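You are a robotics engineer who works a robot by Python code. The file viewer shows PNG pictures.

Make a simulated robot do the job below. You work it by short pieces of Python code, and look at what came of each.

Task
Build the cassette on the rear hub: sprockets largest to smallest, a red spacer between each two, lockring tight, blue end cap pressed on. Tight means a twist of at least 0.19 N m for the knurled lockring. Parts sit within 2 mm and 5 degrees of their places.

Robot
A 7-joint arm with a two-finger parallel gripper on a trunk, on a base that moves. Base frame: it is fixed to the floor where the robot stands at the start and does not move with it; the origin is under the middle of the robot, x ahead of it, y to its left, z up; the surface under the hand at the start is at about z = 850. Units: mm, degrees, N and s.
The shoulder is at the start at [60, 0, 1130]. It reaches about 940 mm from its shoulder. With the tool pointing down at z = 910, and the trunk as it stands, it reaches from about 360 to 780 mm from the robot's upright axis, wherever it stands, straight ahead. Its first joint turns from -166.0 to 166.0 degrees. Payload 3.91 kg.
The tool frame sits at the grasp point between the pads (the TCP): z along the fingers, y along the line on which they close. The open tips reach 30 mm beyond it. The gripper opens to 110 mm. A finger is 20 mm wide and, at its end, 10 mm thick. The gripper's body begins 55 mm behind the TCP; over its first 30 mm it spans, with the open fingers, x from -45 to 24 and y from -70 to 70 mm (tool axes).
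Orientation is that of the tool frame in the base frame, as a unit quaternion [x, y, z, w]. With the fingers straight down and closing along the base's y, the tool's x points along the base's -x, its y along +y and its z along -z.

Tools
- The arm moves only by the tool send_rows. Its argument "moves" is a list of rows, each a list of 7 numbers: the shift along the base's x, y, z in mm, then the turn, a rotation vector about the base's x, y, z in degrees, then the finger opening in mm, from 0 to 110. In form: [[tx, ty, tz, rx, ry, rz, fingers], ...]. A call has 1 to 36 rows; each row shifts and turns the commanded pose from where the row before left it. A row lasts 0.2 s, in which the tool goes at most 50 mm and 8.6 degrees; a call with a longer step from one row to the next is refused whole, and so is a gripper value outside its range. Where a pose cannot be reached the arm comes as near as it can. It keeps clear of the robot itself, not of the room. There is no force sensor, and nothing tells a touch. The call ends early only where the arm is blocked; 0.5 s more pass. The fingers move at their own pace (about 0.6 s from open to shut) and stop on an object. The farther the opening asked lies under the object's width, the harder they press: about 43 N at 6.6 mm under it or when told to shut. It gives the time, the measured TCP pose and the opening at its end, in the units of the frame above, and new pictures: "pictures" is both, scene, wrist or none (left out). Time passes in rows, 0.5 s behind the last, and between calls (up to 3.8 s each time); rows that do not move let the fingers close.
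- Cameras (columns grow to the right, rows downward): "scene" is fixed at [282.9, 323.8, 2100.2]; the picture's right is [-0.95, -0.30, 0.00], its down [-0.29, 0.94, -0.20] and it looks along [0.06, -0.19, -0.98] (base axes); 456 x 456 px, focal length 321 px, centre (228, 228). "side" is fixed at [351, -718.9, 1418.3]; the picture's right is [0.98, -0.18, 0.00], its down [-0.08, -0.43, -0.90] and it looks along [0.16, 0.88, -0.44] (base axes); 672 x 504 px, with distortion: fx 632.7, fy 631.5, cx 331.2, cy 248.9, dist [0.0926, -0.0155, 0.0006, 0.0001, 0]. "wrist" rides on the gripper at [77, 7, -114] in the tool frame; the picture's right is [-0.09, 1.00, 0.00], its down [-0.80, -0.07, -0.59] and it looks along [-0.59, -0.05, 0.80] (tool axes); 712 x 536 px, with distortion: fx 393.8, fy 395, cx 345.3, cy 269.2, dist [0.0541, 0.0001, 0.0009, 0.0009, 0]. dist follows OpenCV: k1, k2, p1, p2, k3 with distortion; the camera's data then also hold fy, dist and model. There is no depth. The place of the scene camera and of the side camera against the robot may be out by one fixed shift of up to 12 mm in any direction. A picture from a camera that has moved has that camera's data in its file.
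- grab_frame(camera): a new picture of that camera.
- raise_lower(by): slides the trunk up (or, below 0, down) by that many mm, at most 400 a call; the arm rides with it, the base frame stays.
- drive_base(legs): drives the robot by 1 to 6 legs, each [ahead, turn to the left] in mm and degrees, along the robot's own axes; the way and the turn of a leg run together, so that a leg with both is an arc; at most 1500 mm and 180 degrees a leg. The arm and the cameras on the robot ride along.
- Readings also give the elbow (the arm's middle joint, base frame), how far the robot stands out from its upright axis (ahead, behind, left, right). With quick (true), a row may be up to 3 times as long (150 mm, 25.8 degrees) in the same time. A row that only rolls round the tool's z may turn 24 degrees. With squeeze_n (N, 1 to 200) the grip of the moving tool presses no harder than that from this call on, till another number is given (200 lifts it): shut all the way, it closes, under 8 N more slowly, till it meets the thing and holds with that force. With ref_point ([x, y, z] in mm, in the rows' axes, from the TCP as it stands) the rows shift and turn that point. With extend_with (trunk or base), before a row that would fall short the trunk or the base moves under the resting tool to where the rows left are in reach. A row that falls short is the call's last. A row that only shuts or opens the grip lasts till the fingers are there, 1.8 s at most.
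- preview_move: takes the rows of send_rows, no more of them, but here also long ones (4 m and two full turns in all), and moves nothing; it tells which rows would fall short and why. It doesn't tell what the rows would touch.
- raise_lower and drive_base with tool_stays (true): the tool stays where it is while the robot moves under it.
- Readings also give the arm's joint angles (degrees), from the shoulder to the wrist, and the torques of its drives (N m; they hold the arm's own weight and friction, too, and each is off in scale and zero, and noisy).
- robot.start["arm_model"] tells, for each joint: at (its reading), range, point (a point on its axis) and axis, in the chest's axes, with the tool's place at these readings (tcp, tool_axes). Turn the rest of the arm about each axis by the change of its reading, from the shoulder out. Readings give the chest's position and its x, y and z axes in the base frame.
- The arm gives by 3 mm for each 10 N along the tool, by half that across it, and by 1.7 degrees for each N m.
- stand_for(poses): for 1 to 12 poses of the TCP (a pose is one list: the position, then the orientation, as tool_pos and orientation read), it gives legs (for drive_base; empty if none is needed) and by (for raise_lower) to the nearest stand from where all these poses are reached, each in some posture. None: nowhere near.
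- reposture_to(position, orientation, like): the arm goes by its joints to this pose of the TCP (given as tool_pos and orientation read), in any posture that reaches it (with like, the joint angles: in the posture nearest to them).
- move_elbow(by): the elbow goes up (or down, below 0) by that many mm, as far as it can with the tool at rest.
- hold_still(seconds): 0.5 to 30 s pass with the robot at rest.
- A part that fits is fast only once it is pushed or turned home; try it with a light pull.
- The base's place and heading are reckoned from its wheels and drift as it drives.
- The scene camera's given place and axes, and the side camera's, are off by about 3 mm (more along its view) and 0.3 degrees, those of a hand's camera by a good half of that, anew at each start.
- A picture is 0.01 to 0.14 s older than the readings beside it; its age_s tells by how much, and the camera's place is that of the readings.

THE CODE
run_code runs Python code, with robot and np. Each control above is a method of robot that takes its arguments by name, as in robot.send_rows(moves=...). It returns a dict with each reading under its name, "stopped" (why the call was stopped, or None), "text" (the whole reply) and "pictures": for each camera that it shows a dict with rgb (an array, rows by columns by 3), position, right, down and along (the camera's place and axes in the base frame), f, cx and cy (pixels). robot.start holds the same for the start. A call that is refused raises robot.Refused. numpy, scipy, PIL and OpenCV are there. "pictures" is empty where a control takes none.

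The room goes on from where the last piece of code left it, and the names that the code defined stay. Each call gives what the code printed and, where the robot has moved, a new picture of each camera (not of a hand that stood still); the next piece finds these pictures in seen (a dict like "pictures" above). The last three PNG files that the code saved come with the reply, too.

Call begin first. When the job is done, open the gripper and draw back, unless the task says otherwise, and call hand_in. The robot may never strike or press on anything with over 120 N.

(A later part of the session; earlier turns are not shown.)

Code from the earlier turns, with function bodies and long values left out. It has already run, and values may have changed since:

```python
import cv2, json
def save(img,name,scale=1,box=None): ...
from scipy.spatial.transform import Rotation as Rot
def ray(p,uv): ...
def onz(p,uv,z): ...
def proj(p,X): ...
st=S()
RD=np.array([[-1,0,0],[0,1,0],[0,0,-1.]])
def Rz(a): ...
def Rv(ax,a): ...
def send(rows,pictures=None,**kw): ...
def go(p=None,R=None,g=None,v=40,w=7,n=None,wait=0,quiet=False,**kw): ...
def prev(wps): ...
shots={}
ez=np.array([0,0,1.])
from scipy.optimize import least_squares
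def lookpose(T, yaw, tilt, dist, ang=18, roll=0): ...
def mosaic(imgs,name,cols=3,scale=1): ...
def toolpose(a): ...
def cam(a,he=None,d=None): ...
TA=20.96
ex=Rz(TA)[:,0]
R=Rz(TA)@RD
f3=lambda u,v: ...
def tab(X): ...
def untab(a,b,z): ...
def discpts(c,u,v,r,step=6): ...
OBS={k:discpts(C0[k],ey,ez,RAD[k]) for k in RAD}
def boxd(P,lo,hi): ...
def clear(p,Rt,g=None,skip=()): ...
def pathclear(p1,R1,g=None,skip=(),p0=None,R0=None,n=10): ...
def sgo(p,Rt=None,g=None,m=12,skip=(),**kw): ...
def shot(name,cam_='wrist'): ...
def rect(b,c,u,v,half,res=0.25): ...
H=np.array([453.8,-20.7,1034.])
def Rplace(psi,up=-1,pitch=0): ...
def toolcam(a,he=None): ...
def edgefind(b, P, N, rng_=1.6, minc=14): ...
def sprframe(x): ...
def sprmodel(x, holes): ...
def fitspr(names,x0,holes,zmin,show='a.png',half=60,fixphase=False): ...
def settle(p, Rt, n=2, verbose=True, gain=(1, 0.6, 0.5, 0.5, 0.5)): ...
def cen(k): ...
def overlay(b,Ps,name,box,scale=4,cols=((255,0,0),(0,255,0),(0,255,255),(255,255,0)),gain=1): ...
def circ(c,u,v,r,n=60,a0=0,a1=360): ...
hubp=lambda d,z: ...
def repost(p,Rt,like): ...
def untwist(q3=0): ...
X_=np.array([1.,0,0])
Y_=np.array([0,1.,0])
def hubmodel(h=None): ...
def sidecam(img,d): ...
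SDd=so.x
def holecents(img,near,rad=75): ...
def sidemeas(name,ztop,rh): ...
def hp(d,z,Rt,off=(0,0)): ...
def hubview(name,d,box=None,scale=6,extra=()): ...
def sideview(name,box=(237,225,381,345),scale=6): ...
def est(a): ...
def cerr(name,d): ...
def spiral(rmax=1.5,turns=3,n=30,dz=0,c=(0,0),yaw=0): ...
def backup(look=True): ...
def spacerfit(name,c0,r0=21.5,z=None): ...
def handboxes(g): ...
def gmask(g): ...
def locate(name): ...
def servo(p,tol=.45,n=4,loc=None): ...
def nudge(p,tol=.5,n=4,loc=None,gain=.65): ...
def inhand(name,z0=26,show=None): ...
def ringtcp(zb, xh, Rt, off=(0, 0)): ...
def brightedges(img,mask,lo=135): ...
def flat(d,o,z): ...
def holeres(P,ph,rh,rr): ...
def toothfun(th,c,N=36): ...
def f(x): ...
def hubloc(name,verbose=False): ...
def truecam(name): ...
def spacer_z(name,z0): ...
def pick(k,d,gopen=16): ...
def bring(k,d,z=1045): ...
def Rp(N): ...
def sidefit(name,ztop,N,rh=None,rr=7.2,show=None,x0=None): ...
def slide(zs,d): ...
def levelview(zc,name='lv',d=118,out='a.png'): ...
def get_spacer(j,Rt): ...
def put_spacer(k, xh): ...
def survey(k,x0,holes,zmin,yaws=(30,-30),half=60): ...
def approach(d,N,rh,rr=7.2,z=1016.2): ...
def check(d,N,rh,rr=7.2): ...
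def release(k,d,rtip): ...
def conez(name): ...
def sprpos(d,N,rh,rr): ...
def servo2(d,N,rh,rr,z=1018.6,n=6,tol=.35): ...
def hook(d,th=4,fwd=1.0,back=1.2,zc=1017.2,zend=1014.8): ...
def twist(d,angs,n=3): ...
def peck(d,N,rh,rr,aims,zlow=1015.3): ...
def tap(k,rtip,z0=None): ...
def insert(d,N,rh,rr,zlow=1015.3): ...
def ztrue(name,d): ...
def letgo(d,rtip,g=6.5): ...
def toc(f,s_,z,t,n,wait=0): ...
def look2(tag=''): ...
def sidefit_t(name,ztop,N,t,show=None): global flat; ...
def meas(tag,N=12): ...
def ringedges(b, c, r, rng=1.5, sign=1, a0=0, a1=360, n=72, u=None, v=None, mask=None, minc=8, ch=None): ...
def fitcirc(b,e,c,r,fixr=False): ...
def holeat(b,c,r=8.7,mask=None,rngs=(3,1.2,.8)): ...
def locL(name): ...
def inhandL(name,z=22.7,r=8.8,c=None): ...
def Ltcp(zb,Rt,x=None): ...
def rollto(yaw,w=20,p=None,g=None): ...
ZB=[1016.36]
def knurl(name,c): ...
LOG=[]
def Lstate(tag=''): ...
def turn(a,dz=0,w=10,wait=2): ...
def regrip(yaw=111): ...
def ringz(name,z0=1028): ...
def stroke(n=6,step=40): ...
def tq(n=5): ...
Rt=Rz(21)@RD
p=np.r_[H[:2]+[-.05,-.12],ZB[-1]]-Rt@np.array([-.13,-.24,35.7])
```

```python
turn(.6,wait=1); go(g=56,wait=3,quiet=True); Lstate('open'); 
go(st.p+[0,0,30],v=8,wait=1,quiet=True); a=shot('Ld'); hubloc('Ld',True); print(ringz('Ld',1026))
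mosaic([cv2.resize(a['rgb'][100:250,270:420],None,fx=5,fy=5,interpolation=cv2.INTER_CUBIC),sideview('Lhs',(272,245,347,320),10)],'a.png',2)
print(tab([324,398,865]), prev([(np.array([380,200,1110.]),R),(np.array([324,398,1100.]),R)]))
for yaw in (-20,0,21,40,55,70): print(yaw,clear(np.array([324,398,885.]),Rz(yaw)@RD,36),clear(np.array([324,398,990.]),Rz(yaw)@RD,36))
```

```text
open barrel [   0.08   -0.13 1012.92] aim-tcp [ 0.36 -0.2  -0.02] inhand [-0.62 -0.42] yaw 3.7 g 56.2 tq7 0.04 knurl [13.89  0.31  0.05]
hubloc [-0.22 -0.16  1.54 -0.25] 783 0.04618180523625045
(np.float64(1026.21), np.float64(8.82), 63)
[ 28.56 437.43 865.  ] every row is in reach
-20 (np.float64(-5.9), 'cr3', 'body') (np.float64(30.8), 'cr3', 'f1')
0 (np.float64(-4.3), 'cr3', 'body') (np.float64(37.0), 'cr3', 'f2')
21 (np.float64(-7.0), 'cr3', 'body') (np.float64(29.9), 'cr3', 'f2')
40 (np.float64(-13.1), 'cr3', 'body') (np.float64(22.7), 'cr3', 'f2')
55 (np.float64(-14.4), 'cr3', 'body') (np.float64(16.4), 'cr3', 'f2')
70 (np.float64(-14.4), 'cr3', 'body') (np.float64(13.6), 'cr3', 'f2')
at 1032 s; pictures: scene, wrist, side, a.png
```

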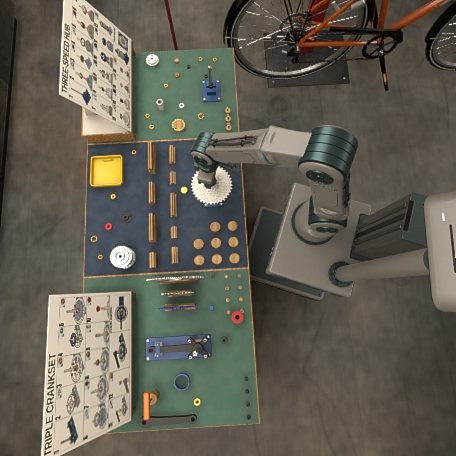

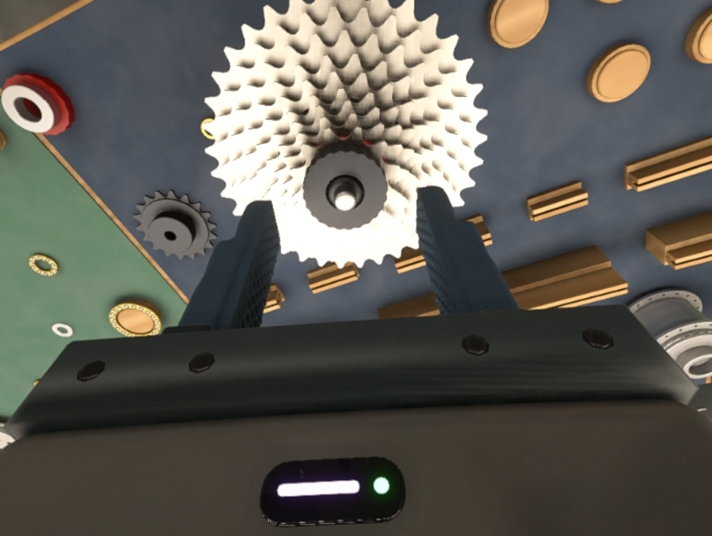

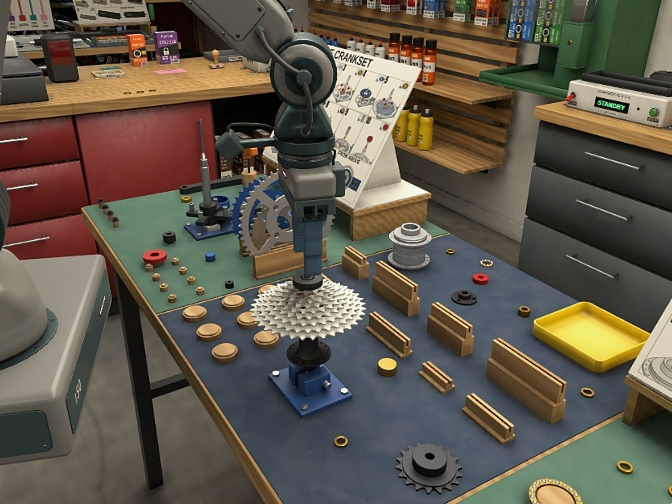

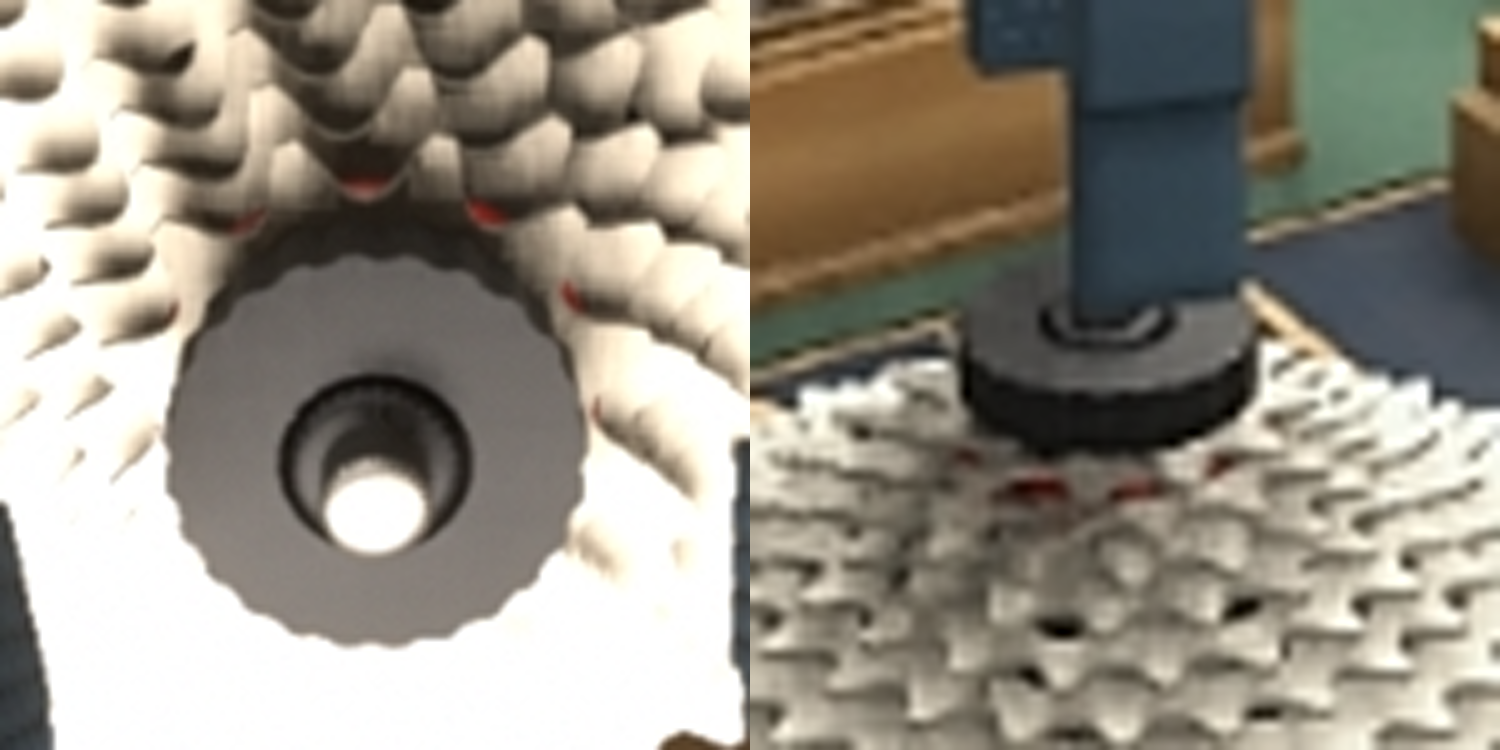

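```python
K0=np.array([324,398,862.])
go(np.r_[st.p[:2],1110],v=20,quiet=True)
sgo([370,180,1110.],R,g=45,v=30,quiet=True)
p,Rt=lookpose(K0,TA,20,300,27); print(p,clear(p,Rt),pathclear(np.r_[p[:2],1110],Rt))
sgo(np.r_[p[:2],1110],Rt,m=15,v=30)
if abs(st.last['joint angles'][2])>10: untwist(0)
sgo(p,Rt,m=15,v=20,wait=2); a=shot('K0')
save(overlay(cam(a),[OBS['cr3'],K0[None]],None,(0,0,712,330),2),'a.png')
```

```text
[225.59 352.81 985.81] (np.float64(104.2), 'table', 'f2') (np.float64(109.3), 'cr1', 'f1')
t 1037.1 pos [ 227.5  353.2 1108.5] err [ 1.91  0.39 -1.5 ] rerr [ 0.05  0.11 -0.13] g 45.5 q [-51.2, 3.2, 22.2, 128.9, -27.4, 38.9, 72.5] stop None
t 1038.2 pos [ 225.1  352.4 1110.4] err [-0.49 -0.41  0.4 ] rerr [0.12 0.24 0.01] g 45.5 q [-65.4, 2.8, 7.7, 128.9, -25.9, 38.6, 71.2] stop None
t 1040.1 pos [226.3 352.3 985.6] err [ 0.71 -0.51 -0.21] rerr [ 0.03  0.22 -0.12] g 45.5 q [-78.3, 19.0, -6.1, 135.7, -47.1, 18.5, 96.0] stop None
at 1040 s; pictures: scene, wrist, side, a.png
```

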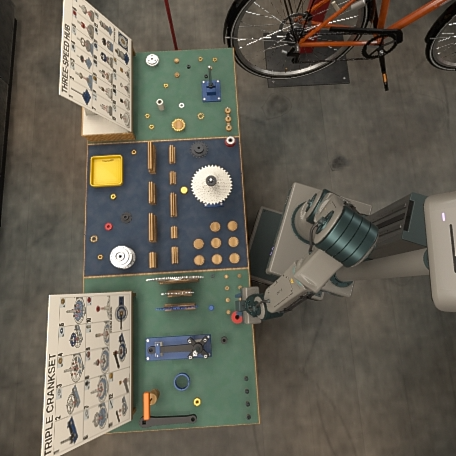

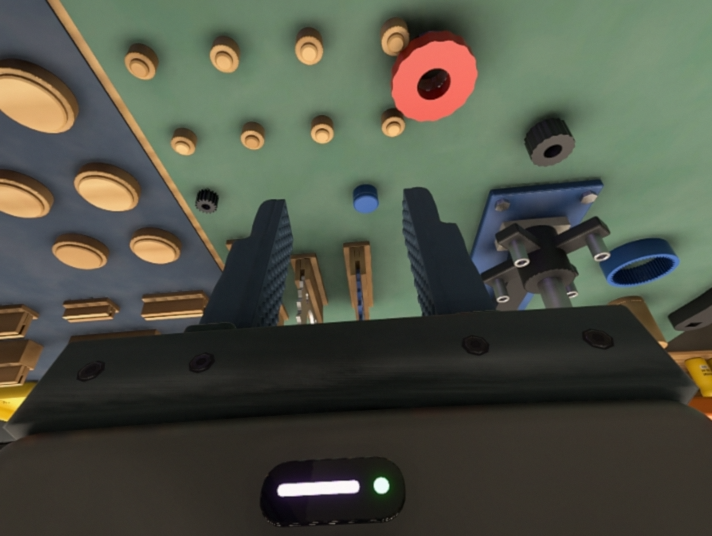

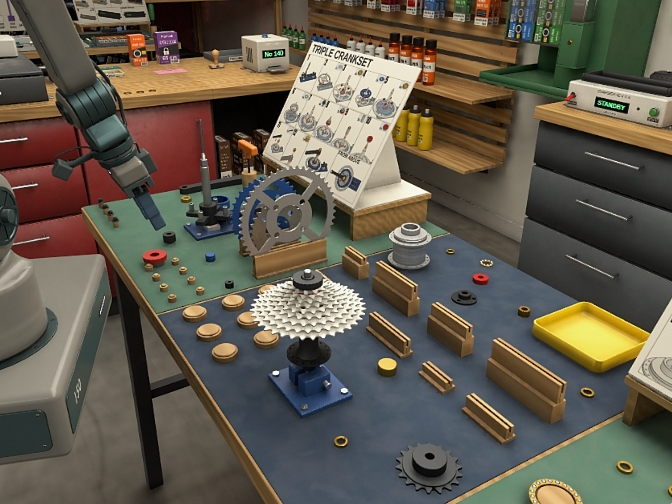

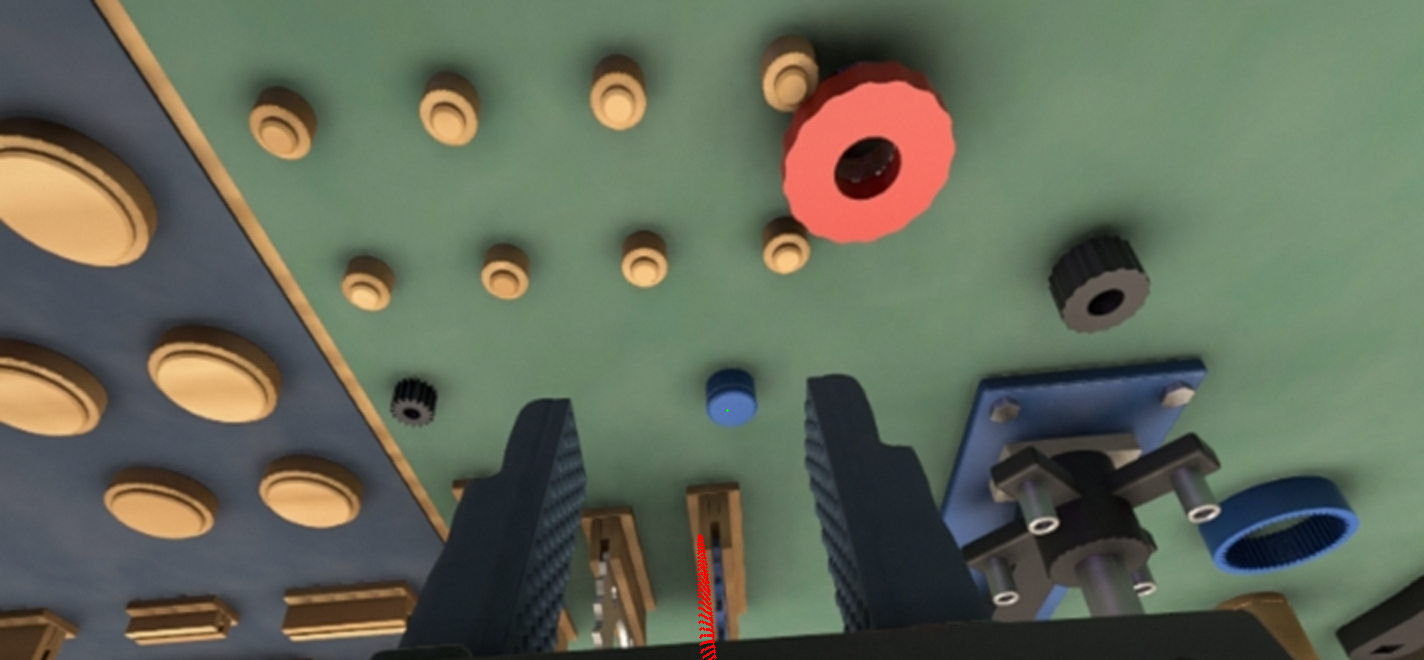

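```python
b=cam(shots['s2'])
im=rect(b,untab(140,430,935),ex,ez,110,.25); 
for a_ in (40,60,80): cv2.line(im,(int(439.5+(a_-140)*4),0),(int(439.5+(a_-140)*4),880),(255,0,0),1)
for z_ in (900,950,1000): cv2.line(im,(0,int(439.5-(z_-935)*4)),(880,int(439.5-(z_-935)*4)),(255,255,0),1)
save(im,'a.png')
bK=cam(shots['K0']); print('ring b',tab(onz(bK,np.array([[359.5,300.]]),900)[0]) if False else '', [tab(bK['position']+ray(bK,np.array([[359.7,300.]]))[0]*s) for s in (280,300,320)])
ims=[]
for n in ('K0','c1','c2','s2'):
    b=cam(shots[n]); u=proj(b,K0).astype(int); print(n,u,b['position']); ims.append(overlay(b,[K0[None]],None,(u[0]-25,u[1]-25,u[0]+25,u[1]+25),9))
mosaic(ims,'b.png',4)
```

```text
ring b  [array([ 53.42, 429.89, 928.95]), array([ 70.9 , 429.48, 919.24]), array([ 88.38, 429.07, 909.52])]
K0 [363 204] [ 119.37  317.65 1064.95]
c1 [383  95] [ 254.16  347.26 1213.47]
c2 [342 199] [ 173.66  359.16 1172.27]
s2 [579  34] [ 334.26  168.45 1313.78]
at 1040 s; pictures: a.png, b.png
```

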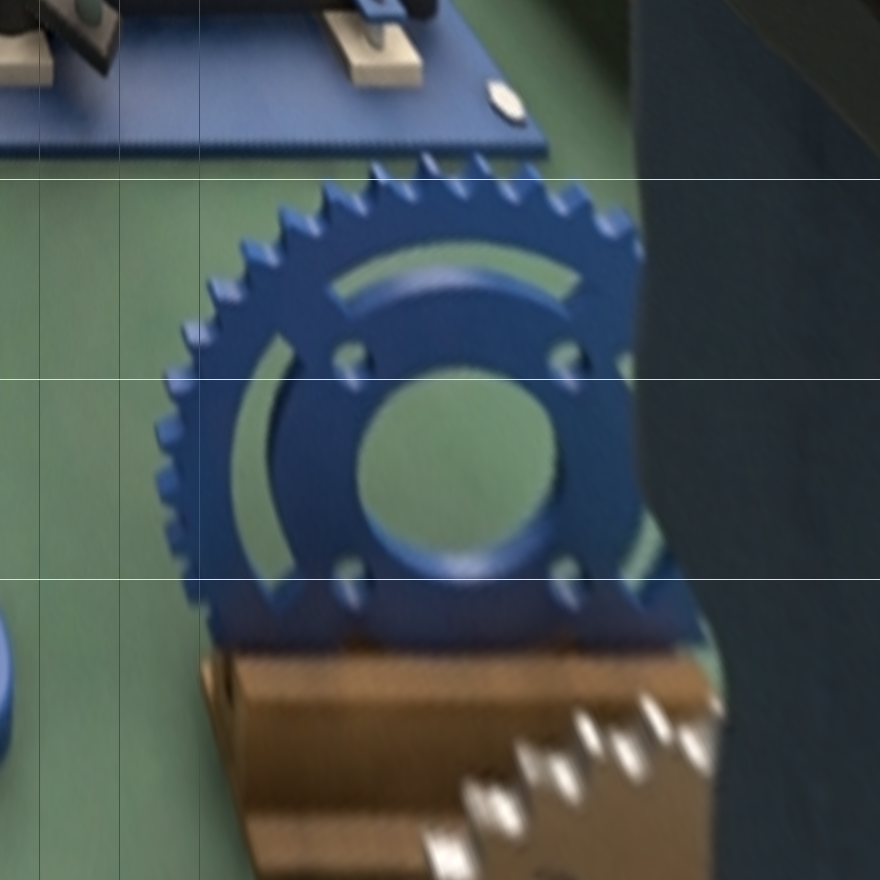

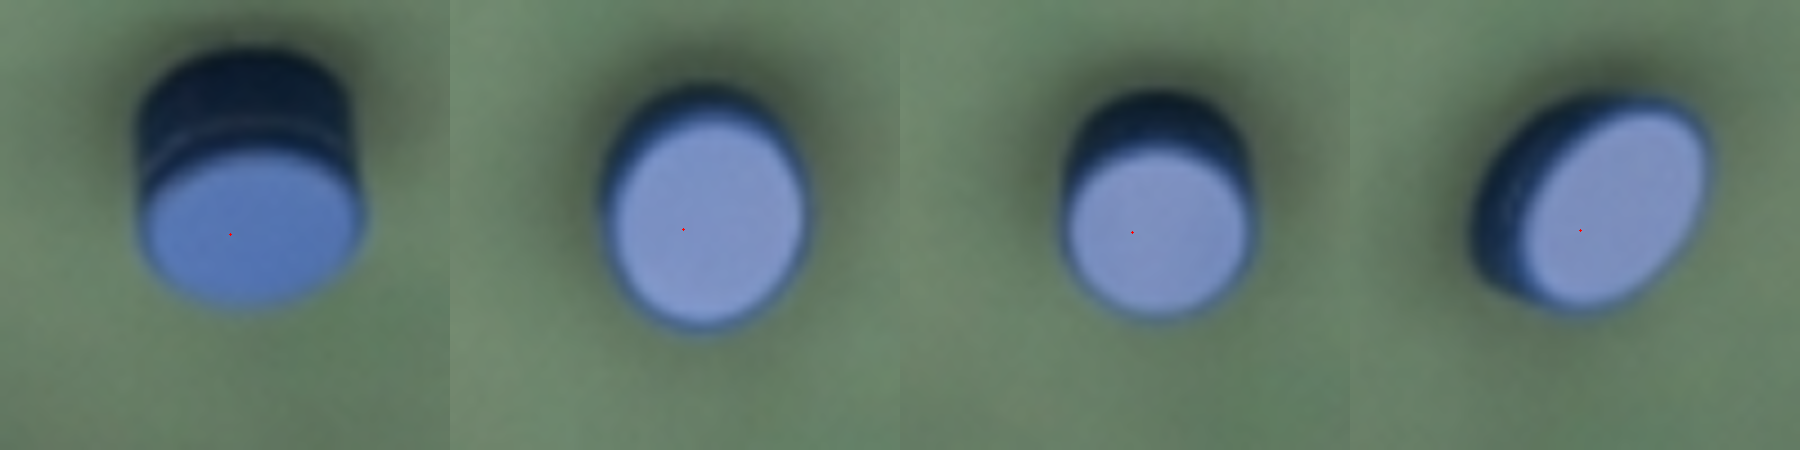

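```python
OBS['cr3']=discpts(untab(144,430,929),ex,ez,77)
OBS['cup']=discpts(onz(bK,np.array([[434.,81]]),880)[0] if np.ndim(onz(bK,np.array([[434.,81]]),880))>1 else onz(bK,np.array([[434.,81]]),880),X_,Y_,28)
obs=[('K0',363,204,252,232),('c1',383,95,257,222),('c2',342,199,258,233),('s2',579,34,267,209)]
f=lambda x:np.concatenate([proj(cam(shots[n]),x)-np.array([a-25+c/9-.45,b_-25+d_/9-.45]) for n,a,b_,c,d_ in obs])
so=least_squares(f,K0); KC=so.x; print(KC,tab(KC),np.round(so.fun,1), tab(OBS['cup'].mean(0)))
def Rk(t,yaw=TA): return Rz(yaw)@Rv([0,1,0],-t)@RD
for t in (0,8,10,12,15,20): 
    Rt=Rk(t); p=KC-Rt[:,2]*21.5; print(t,clear(p,Rt,32),clear(p+[0,0,25],Rt,32),clear(p+[0,0,50],Rt,32))
Rt=Rk(14); p=KC-Rt[:,2]*65
sgo(p,Rt,g=34,m=12,v=15,wait=2); a=shot('K1')
u=proj(cam(a),KC).astype(int); save(overlay(cam(a),[circ(KC,X_,Y_,9),circ(KC-[0,0,12],X_,Y_,9)],None,(u[0]-40,u[1]-45,u[0]+40,u[1]+35),10,gain=1.4),'a.png')
```

```text
[322.06 399.66 863.7 ] [ 27.35 439.67 863.7 ] [ 0.6  0.6  0.2 -0.6 -0.5 -0.7 -0.4  0.7] [-73.9  476.25 880.  ]
0 (np.float64(-3.6), 'cr3', 'body') (np.float64(3.6), 'cr3', 'body') (np.float64(17.3), 'cr3', 'body')
8 (np.float64(3.9), 'table', 'f2') (np.float64(15.7), 'cr3', 'body') (np.float64(29.3), 'cr3', 'body')
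10 (np.float64(3.6), 'table', 'f2') (np.float64(18.8), 'cr3', 'body') (np.float64(31.2), 'cr3', 'f2')
12 (np.float64(3.3), 'table', 'f1') (np.float64(21.8), 'cr3', 'body') (np.float64(31.0), 'cr3', 'f2')
15 (np.float64(2.9), 'table', 'f1') (np.float64(26.4), 'cr3', 'body') (np.float64(30.6), 'cr3', 'f2')
20 (np.float64(2.3), 'table', 'f2') (np.float64(27.3), 'table', 'f2') (np.float64(29.9), 'cr3', 'f2')
t 1042.1 pos [305.6 393.3 928. ] err [-1.78 -0.73  1.23] rerr [ 0.1   0.   -0.05] g 34.6 q [-58.4, 33.6, 4.2, 120.9, -38.2, 18.5, 76.5] stop None
at 1042 s; pictures: scene, wrist, side, a.png
```

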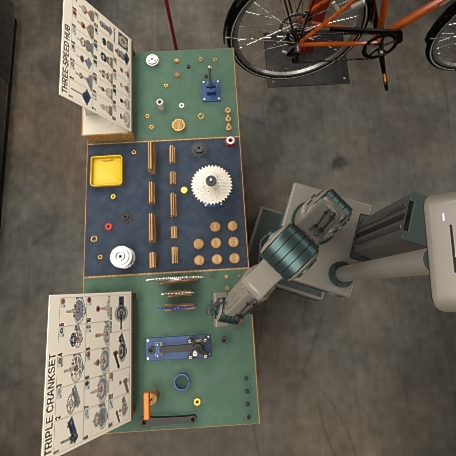

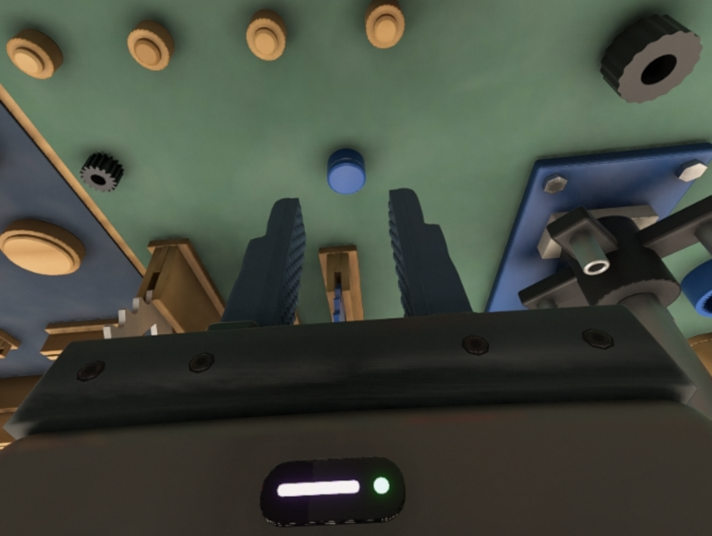

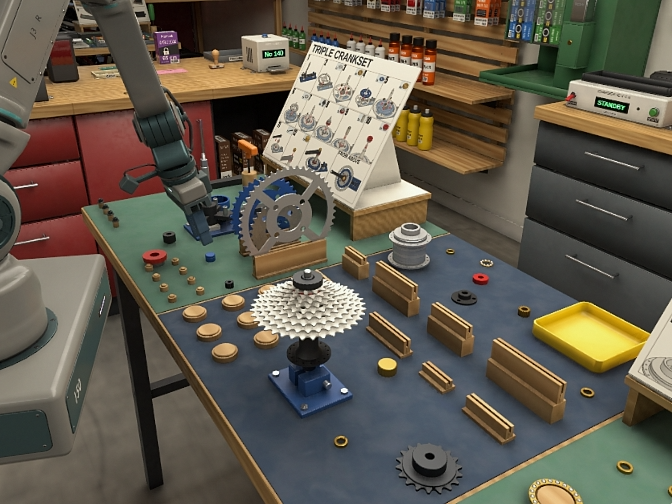

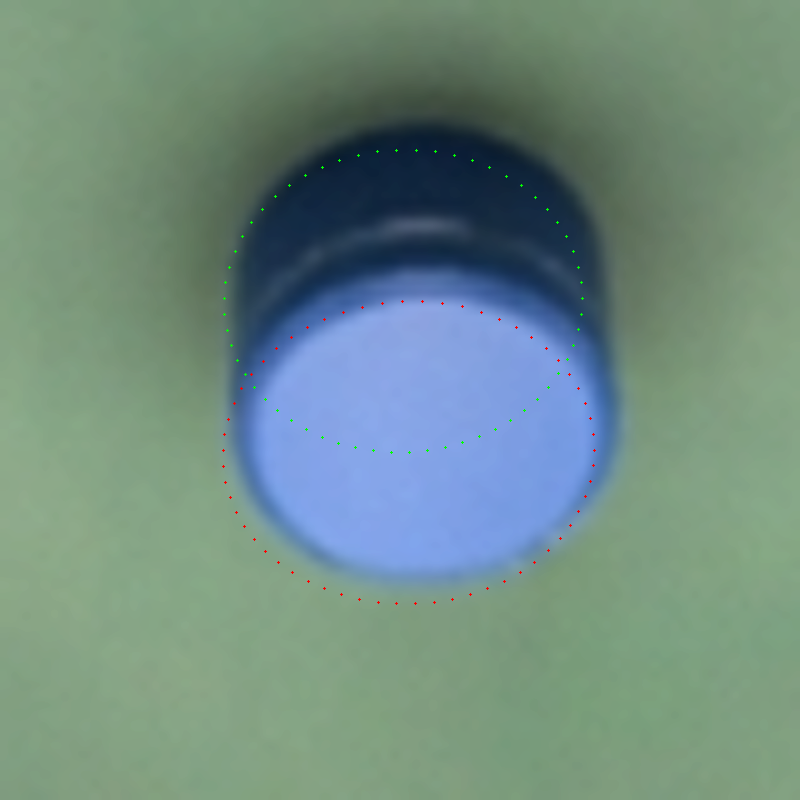

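```python
def capfit(b,c,ax=ez,free=False,Hc=12.5,r=9.5,rt=8.45,tilt=False,mask=None,verbose=True):
    # top face outline (bright flat) all round, and the lower rim on the near side
    c=np.array(c,float); rgb=b['rgb'].astype(float); g=rgb.mean(2); o=b['position']
    u=o-c; u-=ax*(u@ax); u/=np.linalg.norm(u); v=np.cross(ax,u)
    for rg in (2,1,.7):
        e=ringedges(b,c,rt,rg,sign=-1,u=u,v=v,ch=rgb[...,2],mask=mask,minc=5,a0=100,a1=260,n=40) if False else ringedges(b,c,rt,rg,sign=-1,u=u,v=v,ch=rgb[...,0],mask=mask,minc=4)
        d_=ray(b,e); P=o+d_*(((c-o)@ax)/(d_@ax))[:,None]-c; P=np.c_[P@u,P@v]
        so=least_squares(lambda x:np.linalg.norm(P-x[:2],axis=1)-x[2],[0,0,rt],loss='cauchy',f_scale=.1); c=c+u*so.x[0]+v*so.x[1]; rr=so.x[2]
    if verbose: print('   cap top r',round(rr,2),'n',len(e),'med',round(np.median(np.abs(so.fun)),3))
    return c,rr
for n in ('K0','K1','c1','c2'): print(n,tab(capfit(cam(shots[n]),KC)[0]))
b=cam(shots['K1']); c,rr=capfit(b,KC); u=proj(b,c).astype(int)
save(overlay(b,[circ(c,X_,Y_,rr),circ(c-[0,0,12.5],X_,Y_,9.5),circ(c-[0,0,1],X_,Y_,9.5),circ(c-[0,0,4],X_,Y_,9.5)],None,(u[0]-40,u[1]-45,u[0]+40,u[1]+35),10,gain=1.4),'a.png')
```

```text
cap top r 8.23 n 49 med 0.071
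K0 [ 25.46 439.15 863.7 ]
   cap top r 8.16 n 71 med 0.053
K1 [ 26.19 440.56 863.7 ]
   cap top r 8.28 n 72 med 0.062
c1 [ 27.81 439.65 863.7 ]
   cap top r 8.27 n 72 med 0.045
c2 [ 27.89 439.97 863.7 ]
   cap top r 8.16 n 71 med 0.053
at 1042 s; pictures: a.png
```

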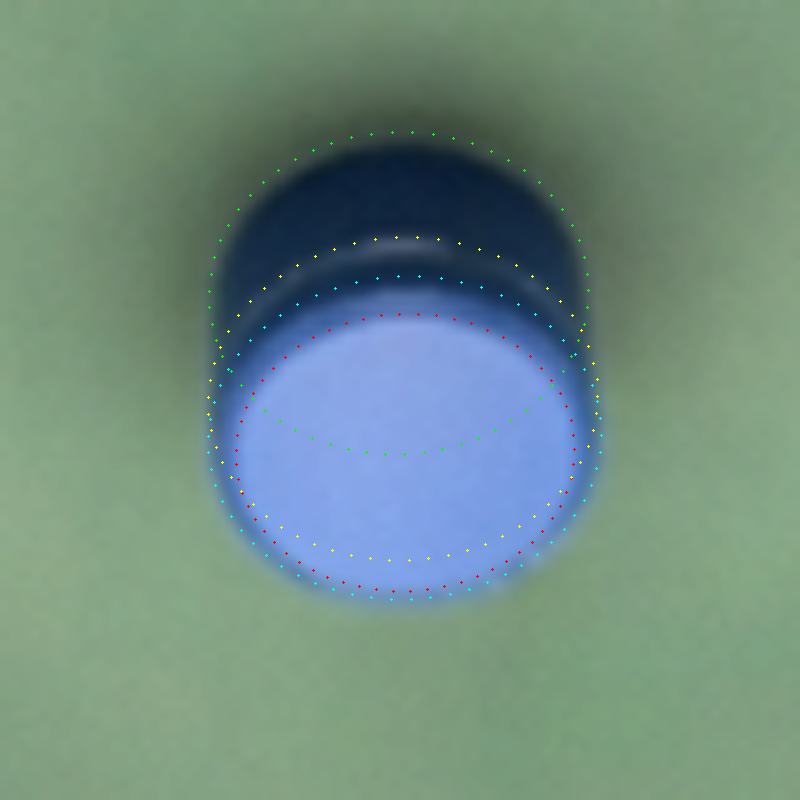

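```python
KC=untab(27.6,440.1,862.3); RK=Rk(13)
def locK(name):
    a=shots[name]; c,rr=capfit(cam(a),KC,rt=8.25); return est(a)+(KC-c)
pg=KC-[0,0,4]-RK[:,2]*26
print(clear(pg,RK,32,), pg-KC)
OB=OBS.copy()
import copy
print('ring clearance',min(boxd((OBS['cr3']-pg)@RK,lo,hi).min() for lo,hi in handboxes(32).values()))
sgo(pg-RK[:,2]*18,RK,g=32,m=12,v=8,wait=2,quiet=True); shot('_'); e=locK('_')-st.p; print('hover',e); st.p=st.p+.7*e
go(pg,RK,v=4,wait=2,quiet=True); e=nudge(pg,tol=.45,n=6,loc=locK)
a=shot('Kg0'); save(a['rgb'],'a.png',4,(250,120,450,330))
```

```text
(np.float64(2.2), 'table', 'f2') [-5.46 -2.09 21.33]
ring clearance 15.662684678301758
   cap top r 8.12 n 71 med 0.065
hover [-0.07 -0.26 -1.22]
   cap top r 8.15 n 68 med 0.087
  err [ 1.15 -0.3   1.36]
   cap top r 8.13 n 69 med 0.095
  err [ 0.38 -0.36  0.07]
at 1046 s; pictures: scene, wrist, side, a.png
```

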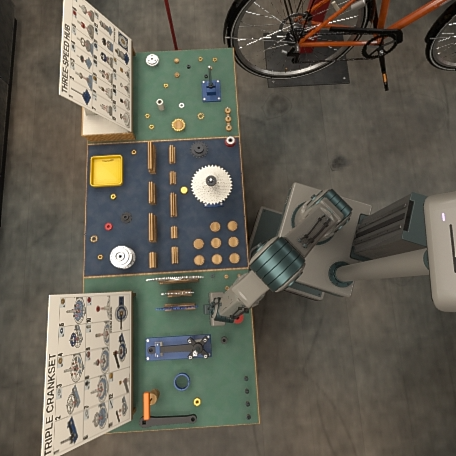

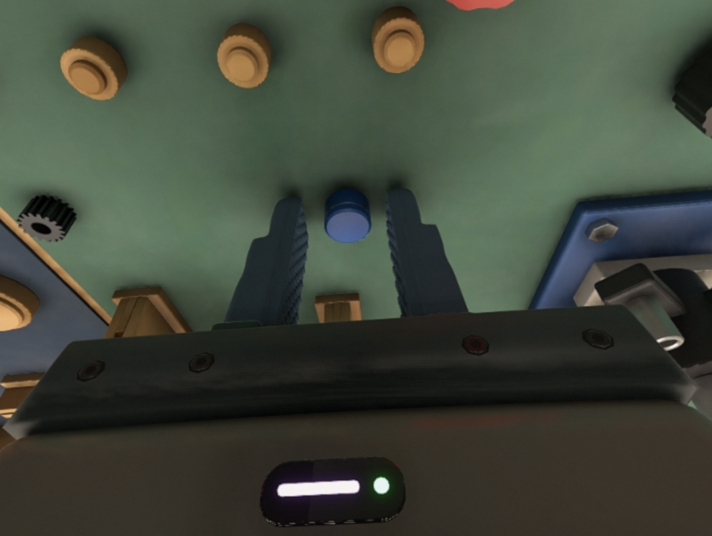

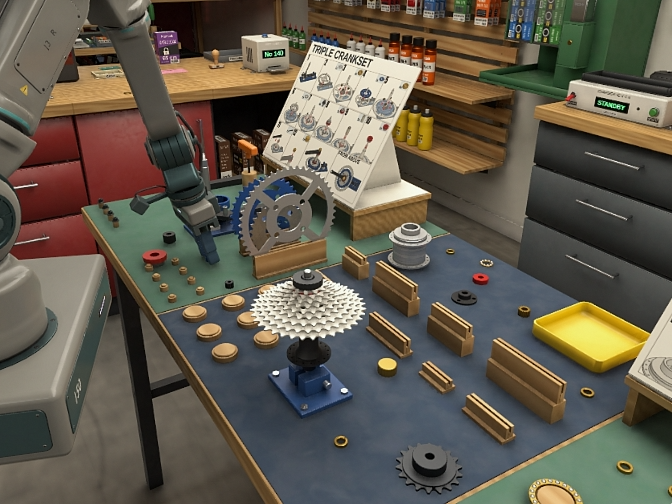

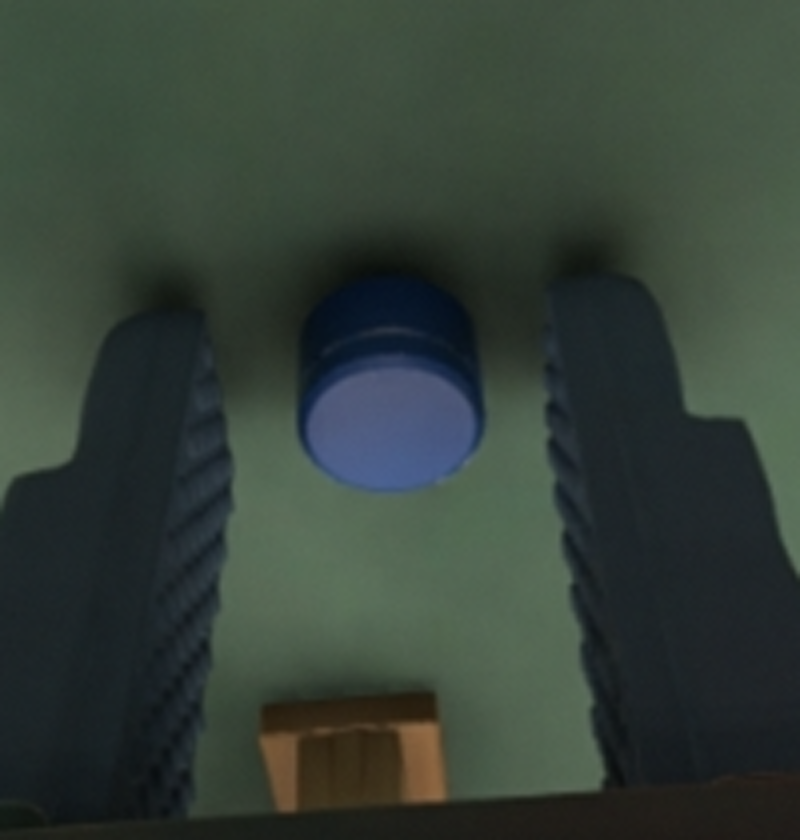

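```python
axK=RK.T@ez; cK=RK.T@(KC-pg)
def inhandK(name,c=None):
    b=toolcam(shots[name]); c,rr=capfit(b,cK if c is None else c,axK,rt=8.2); print('   in hand',c); return c
print(cK); inhandK('Kg0')
go(g=13,wait=4); shot('Kg1'); inhandK('Kg1')
go(st.p+[0,0,5],v=2,quiet=True); sgo(st.p-RK[:,2]*45,m=5,v=10,wait=1,quiet=True); a=shot('Kg2'); xK=inhandK('Kg2')
mosaic([overlay(toolcam(shots[n]),[circ(xK,np.cross(Y_,axK),Y_,8.2),circ(xK-12*axK,np.cross(Y_,axK),Y_,9.2)],None,(305,170,390,260),9,gain=1.6) for n in ('Kg1','Kg2')],'a.png',2)
```

```text
[-0.9 -0.  22.1]
   cap top r 8.14 n 67 med 0.08
   in hand [-0.66  0.46 22.05]
t 1047.1 pos [317.3 397.5 883.4] err [ 0.62 -0.56 -0.23] rerr [0.13 0.18 0.05] g 17.9 q [-59.4, 40.3, 1.6, 118.3, -39.3, 14.6, 77.2] stop None
   cap top r 8.18 n 65 med 0.084
   in hand [-1.15 -0.21 22.16]
   cap top r 8.34 n 72 med 0.062
   in hand [-1.43 -0.23 22.22]
at 1049 s; pictures: scene, wrist, side, a.png
```

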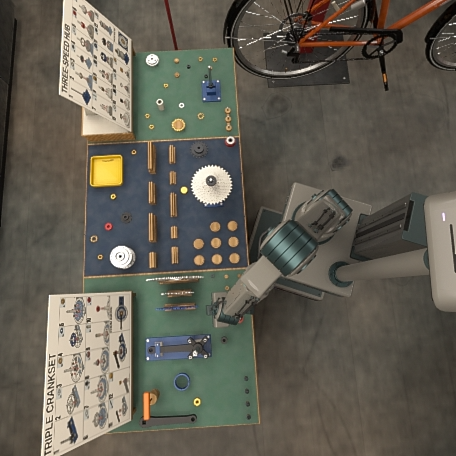

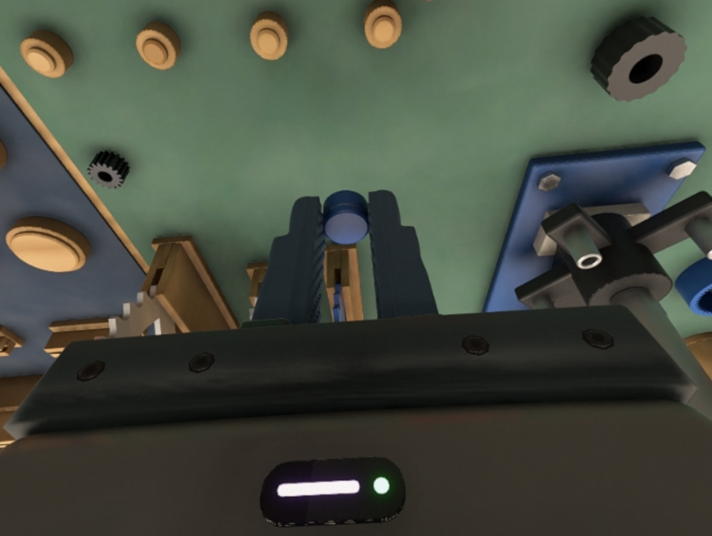

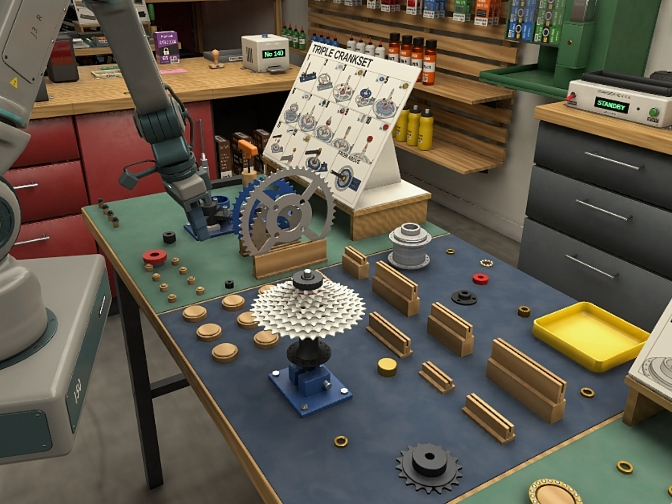

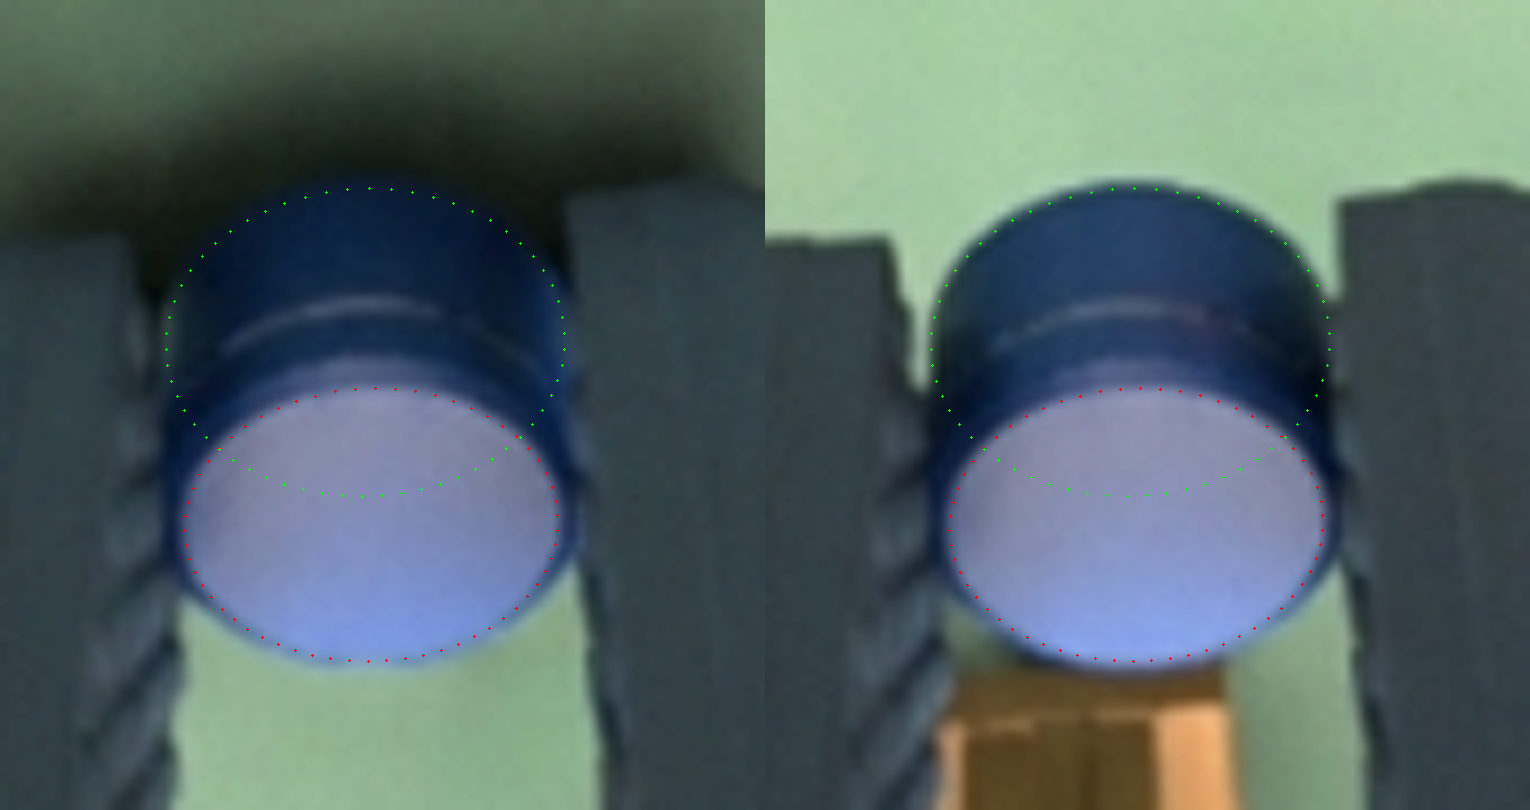

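```python
xK=np.array([-1.3,-.22,22.2])
sgo(np.r_[st.p[:2]-ex[:2]*25,1000],m=15,v=20,quiet=True); sgo(np.r_[st.p[:2],1110],m=15,v=30,quiet=True)
RK2=Rk(13,61)
sgo([370,180,1110.],RK,v=30,quiet=True)
def Ktcp(zb,Rt): return np.r_[H[:2]+[-.05,-.12],zb]-Rt@(xK-12*axK)
sgo(Ktcp(1070,RK2),RK2,v=25,wait=1)
if abs(st.last['joint angles'][2])>6: untwist(0)
p=Ktcp(1039,RK2); go(p+[0,0,6],v=8,wait=2,quiet=True); shot('_'); st.p=st.p+.7*(hubloc('_',True)-st.p)
go(p,v=3,wait=2,quiet=True); e=nudge(p,tol=.35,n=7,loc=hubloc)
def Kview():
    a=shot('Kh'); t=hubloc('Kh',True); c=inhandK('Kh',xK); Rm=Rot.from_rotvec(a['d'][3:],degrees=True).as_matrix()@toolpose(a)[1]
    bot=t+Rm@(c-12*axK); print('cap bottom',bot-np.r_[H[:2],0],'aim-tcp',st.p-t,'axis',np.degrees(Rm@axK)[:2],st.last['joint torques'],st.last['grip_width'])
    i0=overlay(truecam('Kh'),[circ(np.r_[H[:2],1026.1],X_,Y_,8.8),circ(np.r_[H[:2],1026.1],X_,Y_,19.3),circ(bot,X_,Y_,9.3)],None,(290,130,405,260),7,gain=1.5)
    s=shot('Khs','side'); b=sidecam(s['rgb'],SDd)
    i1=overlay(b,[circ(bot,X_,Y_,9.3,24),circ(bot+[0,0,11],X_,Y_,9.3,24),circ(np.r_[H[:2],1026.1],X_,Y_,19.3,36)],None,(280,245,340,305),14,gain=1.4)
    mosaic([i0,i1],'a.png',2); return bot
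Kview()
```

```text
t 1056.6 pos [ 448.8  -25.3 1104.7] err [-1.72  0.89  1.36] rerr [-0.18  0.24 -0.17] g 17.9 q [-5.2, 7.1, -16.5, 123.7, 19.6, 47.1, -85.1] stop None
t 1057.6 pos [ 450.9  -26.6 1103.7] err [ 0.38 -0.41  0.36] rerr [-0.18  0.24 -0.17] g 17.9 q [6.2, 7.1, -4.2, 123.6, 17.6, 46.5, -83.1] stop None
hubloc [-0.55 -1.02  1.14 -0.2 ] 595 0.04398851014292439
  err [ 0.66  0.13 -0.29]
  err [-0.53 -0.17  0.8 ]
  err [-0.5  -0.07 -0.35]
  err [-0.49 -0.09 -0.28]
  err [0.45 0.33 0.62]
  err [-0.39  0.08  0.46]
  err [-0.08 -0.95 -0.63]
hubloc [-0.76 -0.85  2.13 -0.21] 594 0.04517323556914607
   cap top r 8.21 n 70 med 0.077
   in hand [-1.35 -0.23 22.21]
cap bottom [  -0.2    -1.1  1038.35] aim-tcp [0.08 0.95 0.63] axis [0.22 0.11] [0.21, -11.8, 0.62, -5.95, 0.14, -0.04, 0.14] 17.9
at 1064 s; pictures: scene, wrist, side, a.png
```

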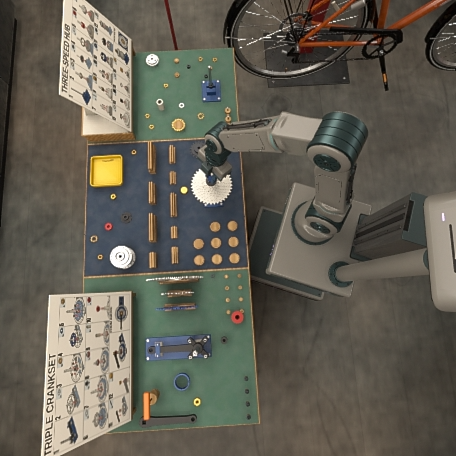

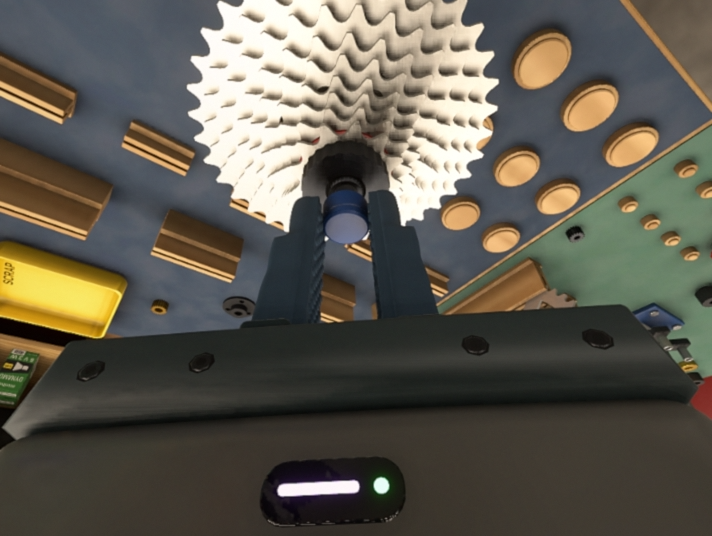

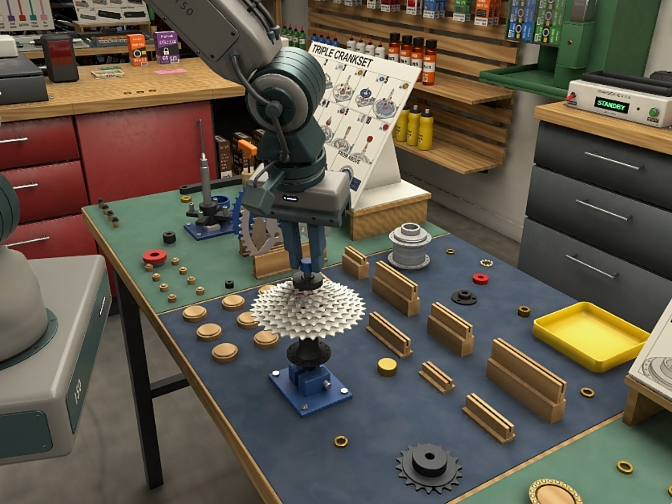

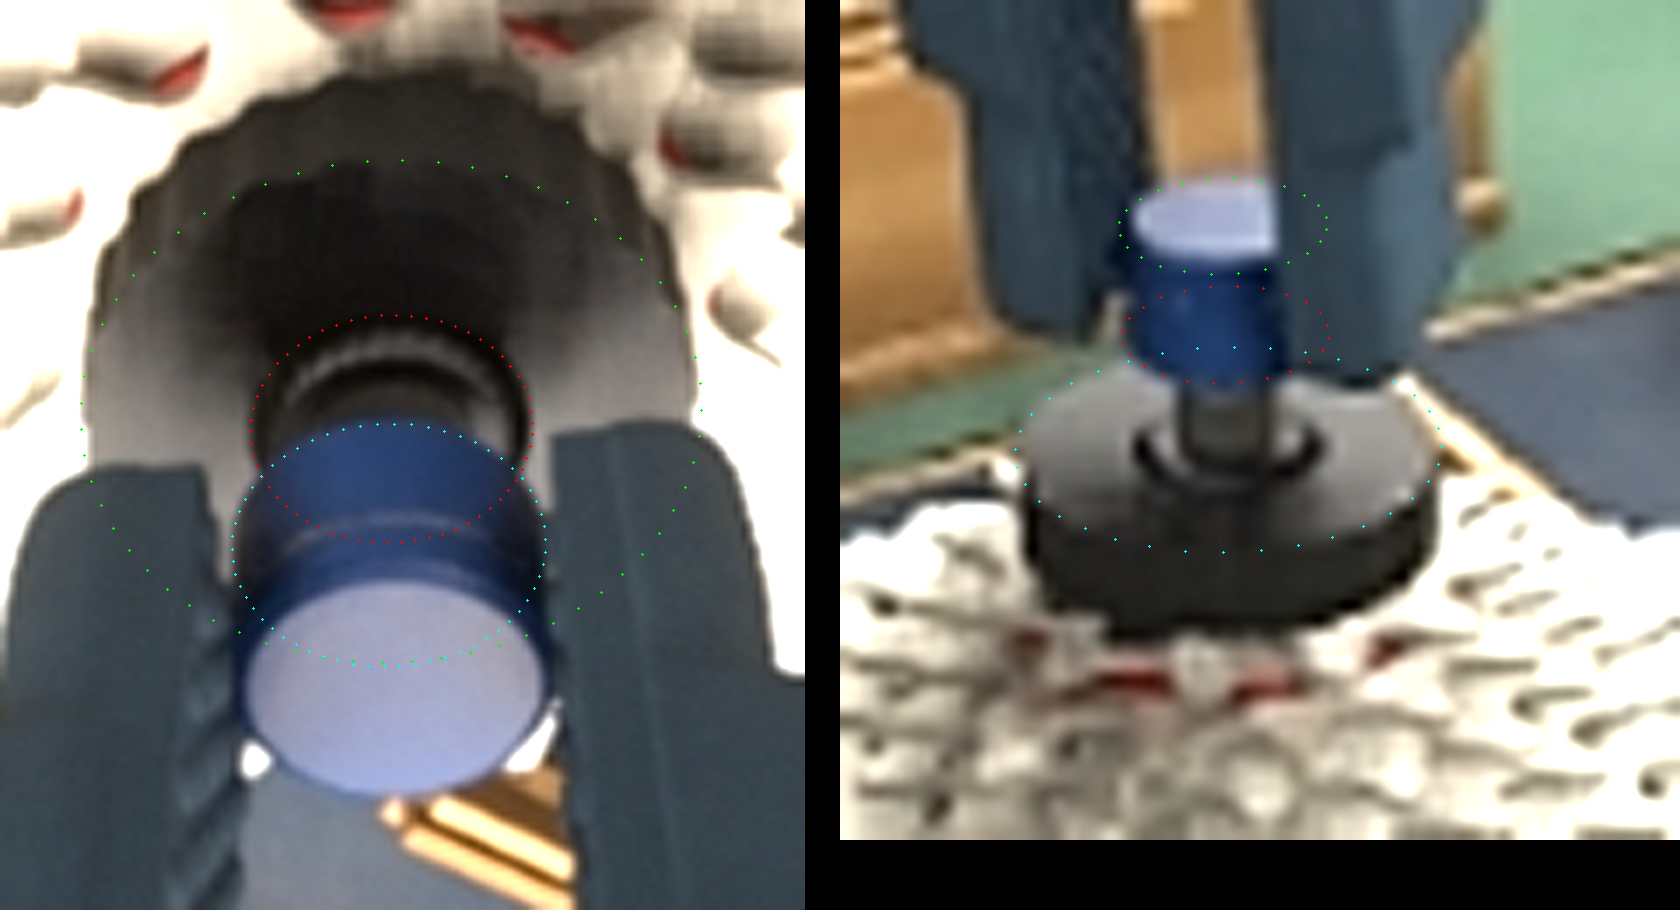

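```python
go(g=0,wait=2,quiet=True)
p=Ktcp(1037,RK2); st.p=st.p+np.array([0,-.55,-.4]); go(p,v=1,wait=2,quiet=True)
for i in range(7):
    shot('_'); e=hubloc('_')-p; print('  err',e)
    if np.abs(e[:2]).max()<.33: break
    st.p=st.p+np.r_[.55*e[:2],0]; go(p,wait=2,quiet=True)
for i in range(3):
    go(st.p-[0,0,1.5],n=3,wait=2,quiet=True); bot=Kview()
```

```text
err [-0.44  0.55  0.07]
  err [ 0.8  -0.11 -0.18]
  err [ 0.9  -0.03 -0.18]
  err [-0.46 -0.44  0.92]
  err [-0.34 -0.34  0.8 ]
  err [-0.3  -0.27 -0.48]
hubloc [ 0.15 -0.4   1.59 -0.17] 614 0.05278371534260588
   cap top r 8.24 n 71 med 0.072
   in hand [-1.38 -0.21 22.22]
cap bottom [  -0.42   -0.38 1035.47] aim-tcp [0.32 0.21 0.  ] axis [0.16 0.2 ] [0.11, -11.72, 0.77, -5.97, 0.22, -0.01, 0.08] 17.7
hubloc [ 0.05 -0.92  1.8  -0.19] 630 0.04622380931372861
   cap top r 8.23 n 69 med 0.09
   in hand [-1.36 -0.21 22.21]
cap bottom [  -0.38   -0.38 1034.37] aim-tcp [ 0.26  0.21 -0.39] axis [0.19 0.16] [-0.06, -11.94, 0.47, -5.68, 0.23, 0.01, 0.08] 17.7
hubloc [-0.23 -0.59  1.69 -0.21] 659 0.047656347003113324
   cap top r 8.23 n 66 med 0.079
   in hand [-1.38 -0.21 22.22]
cap bottom [  -0.27   -0.26 1032.  ] aim-tcp [0.15 0.09 0.47] axis [0.21 0.19] [0.22, -11.34, 0.8, -5.85, 0.32, -0.01, 0.08] 17.7
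at 1073 s; pictures: scene, wrist, side, a.png
```

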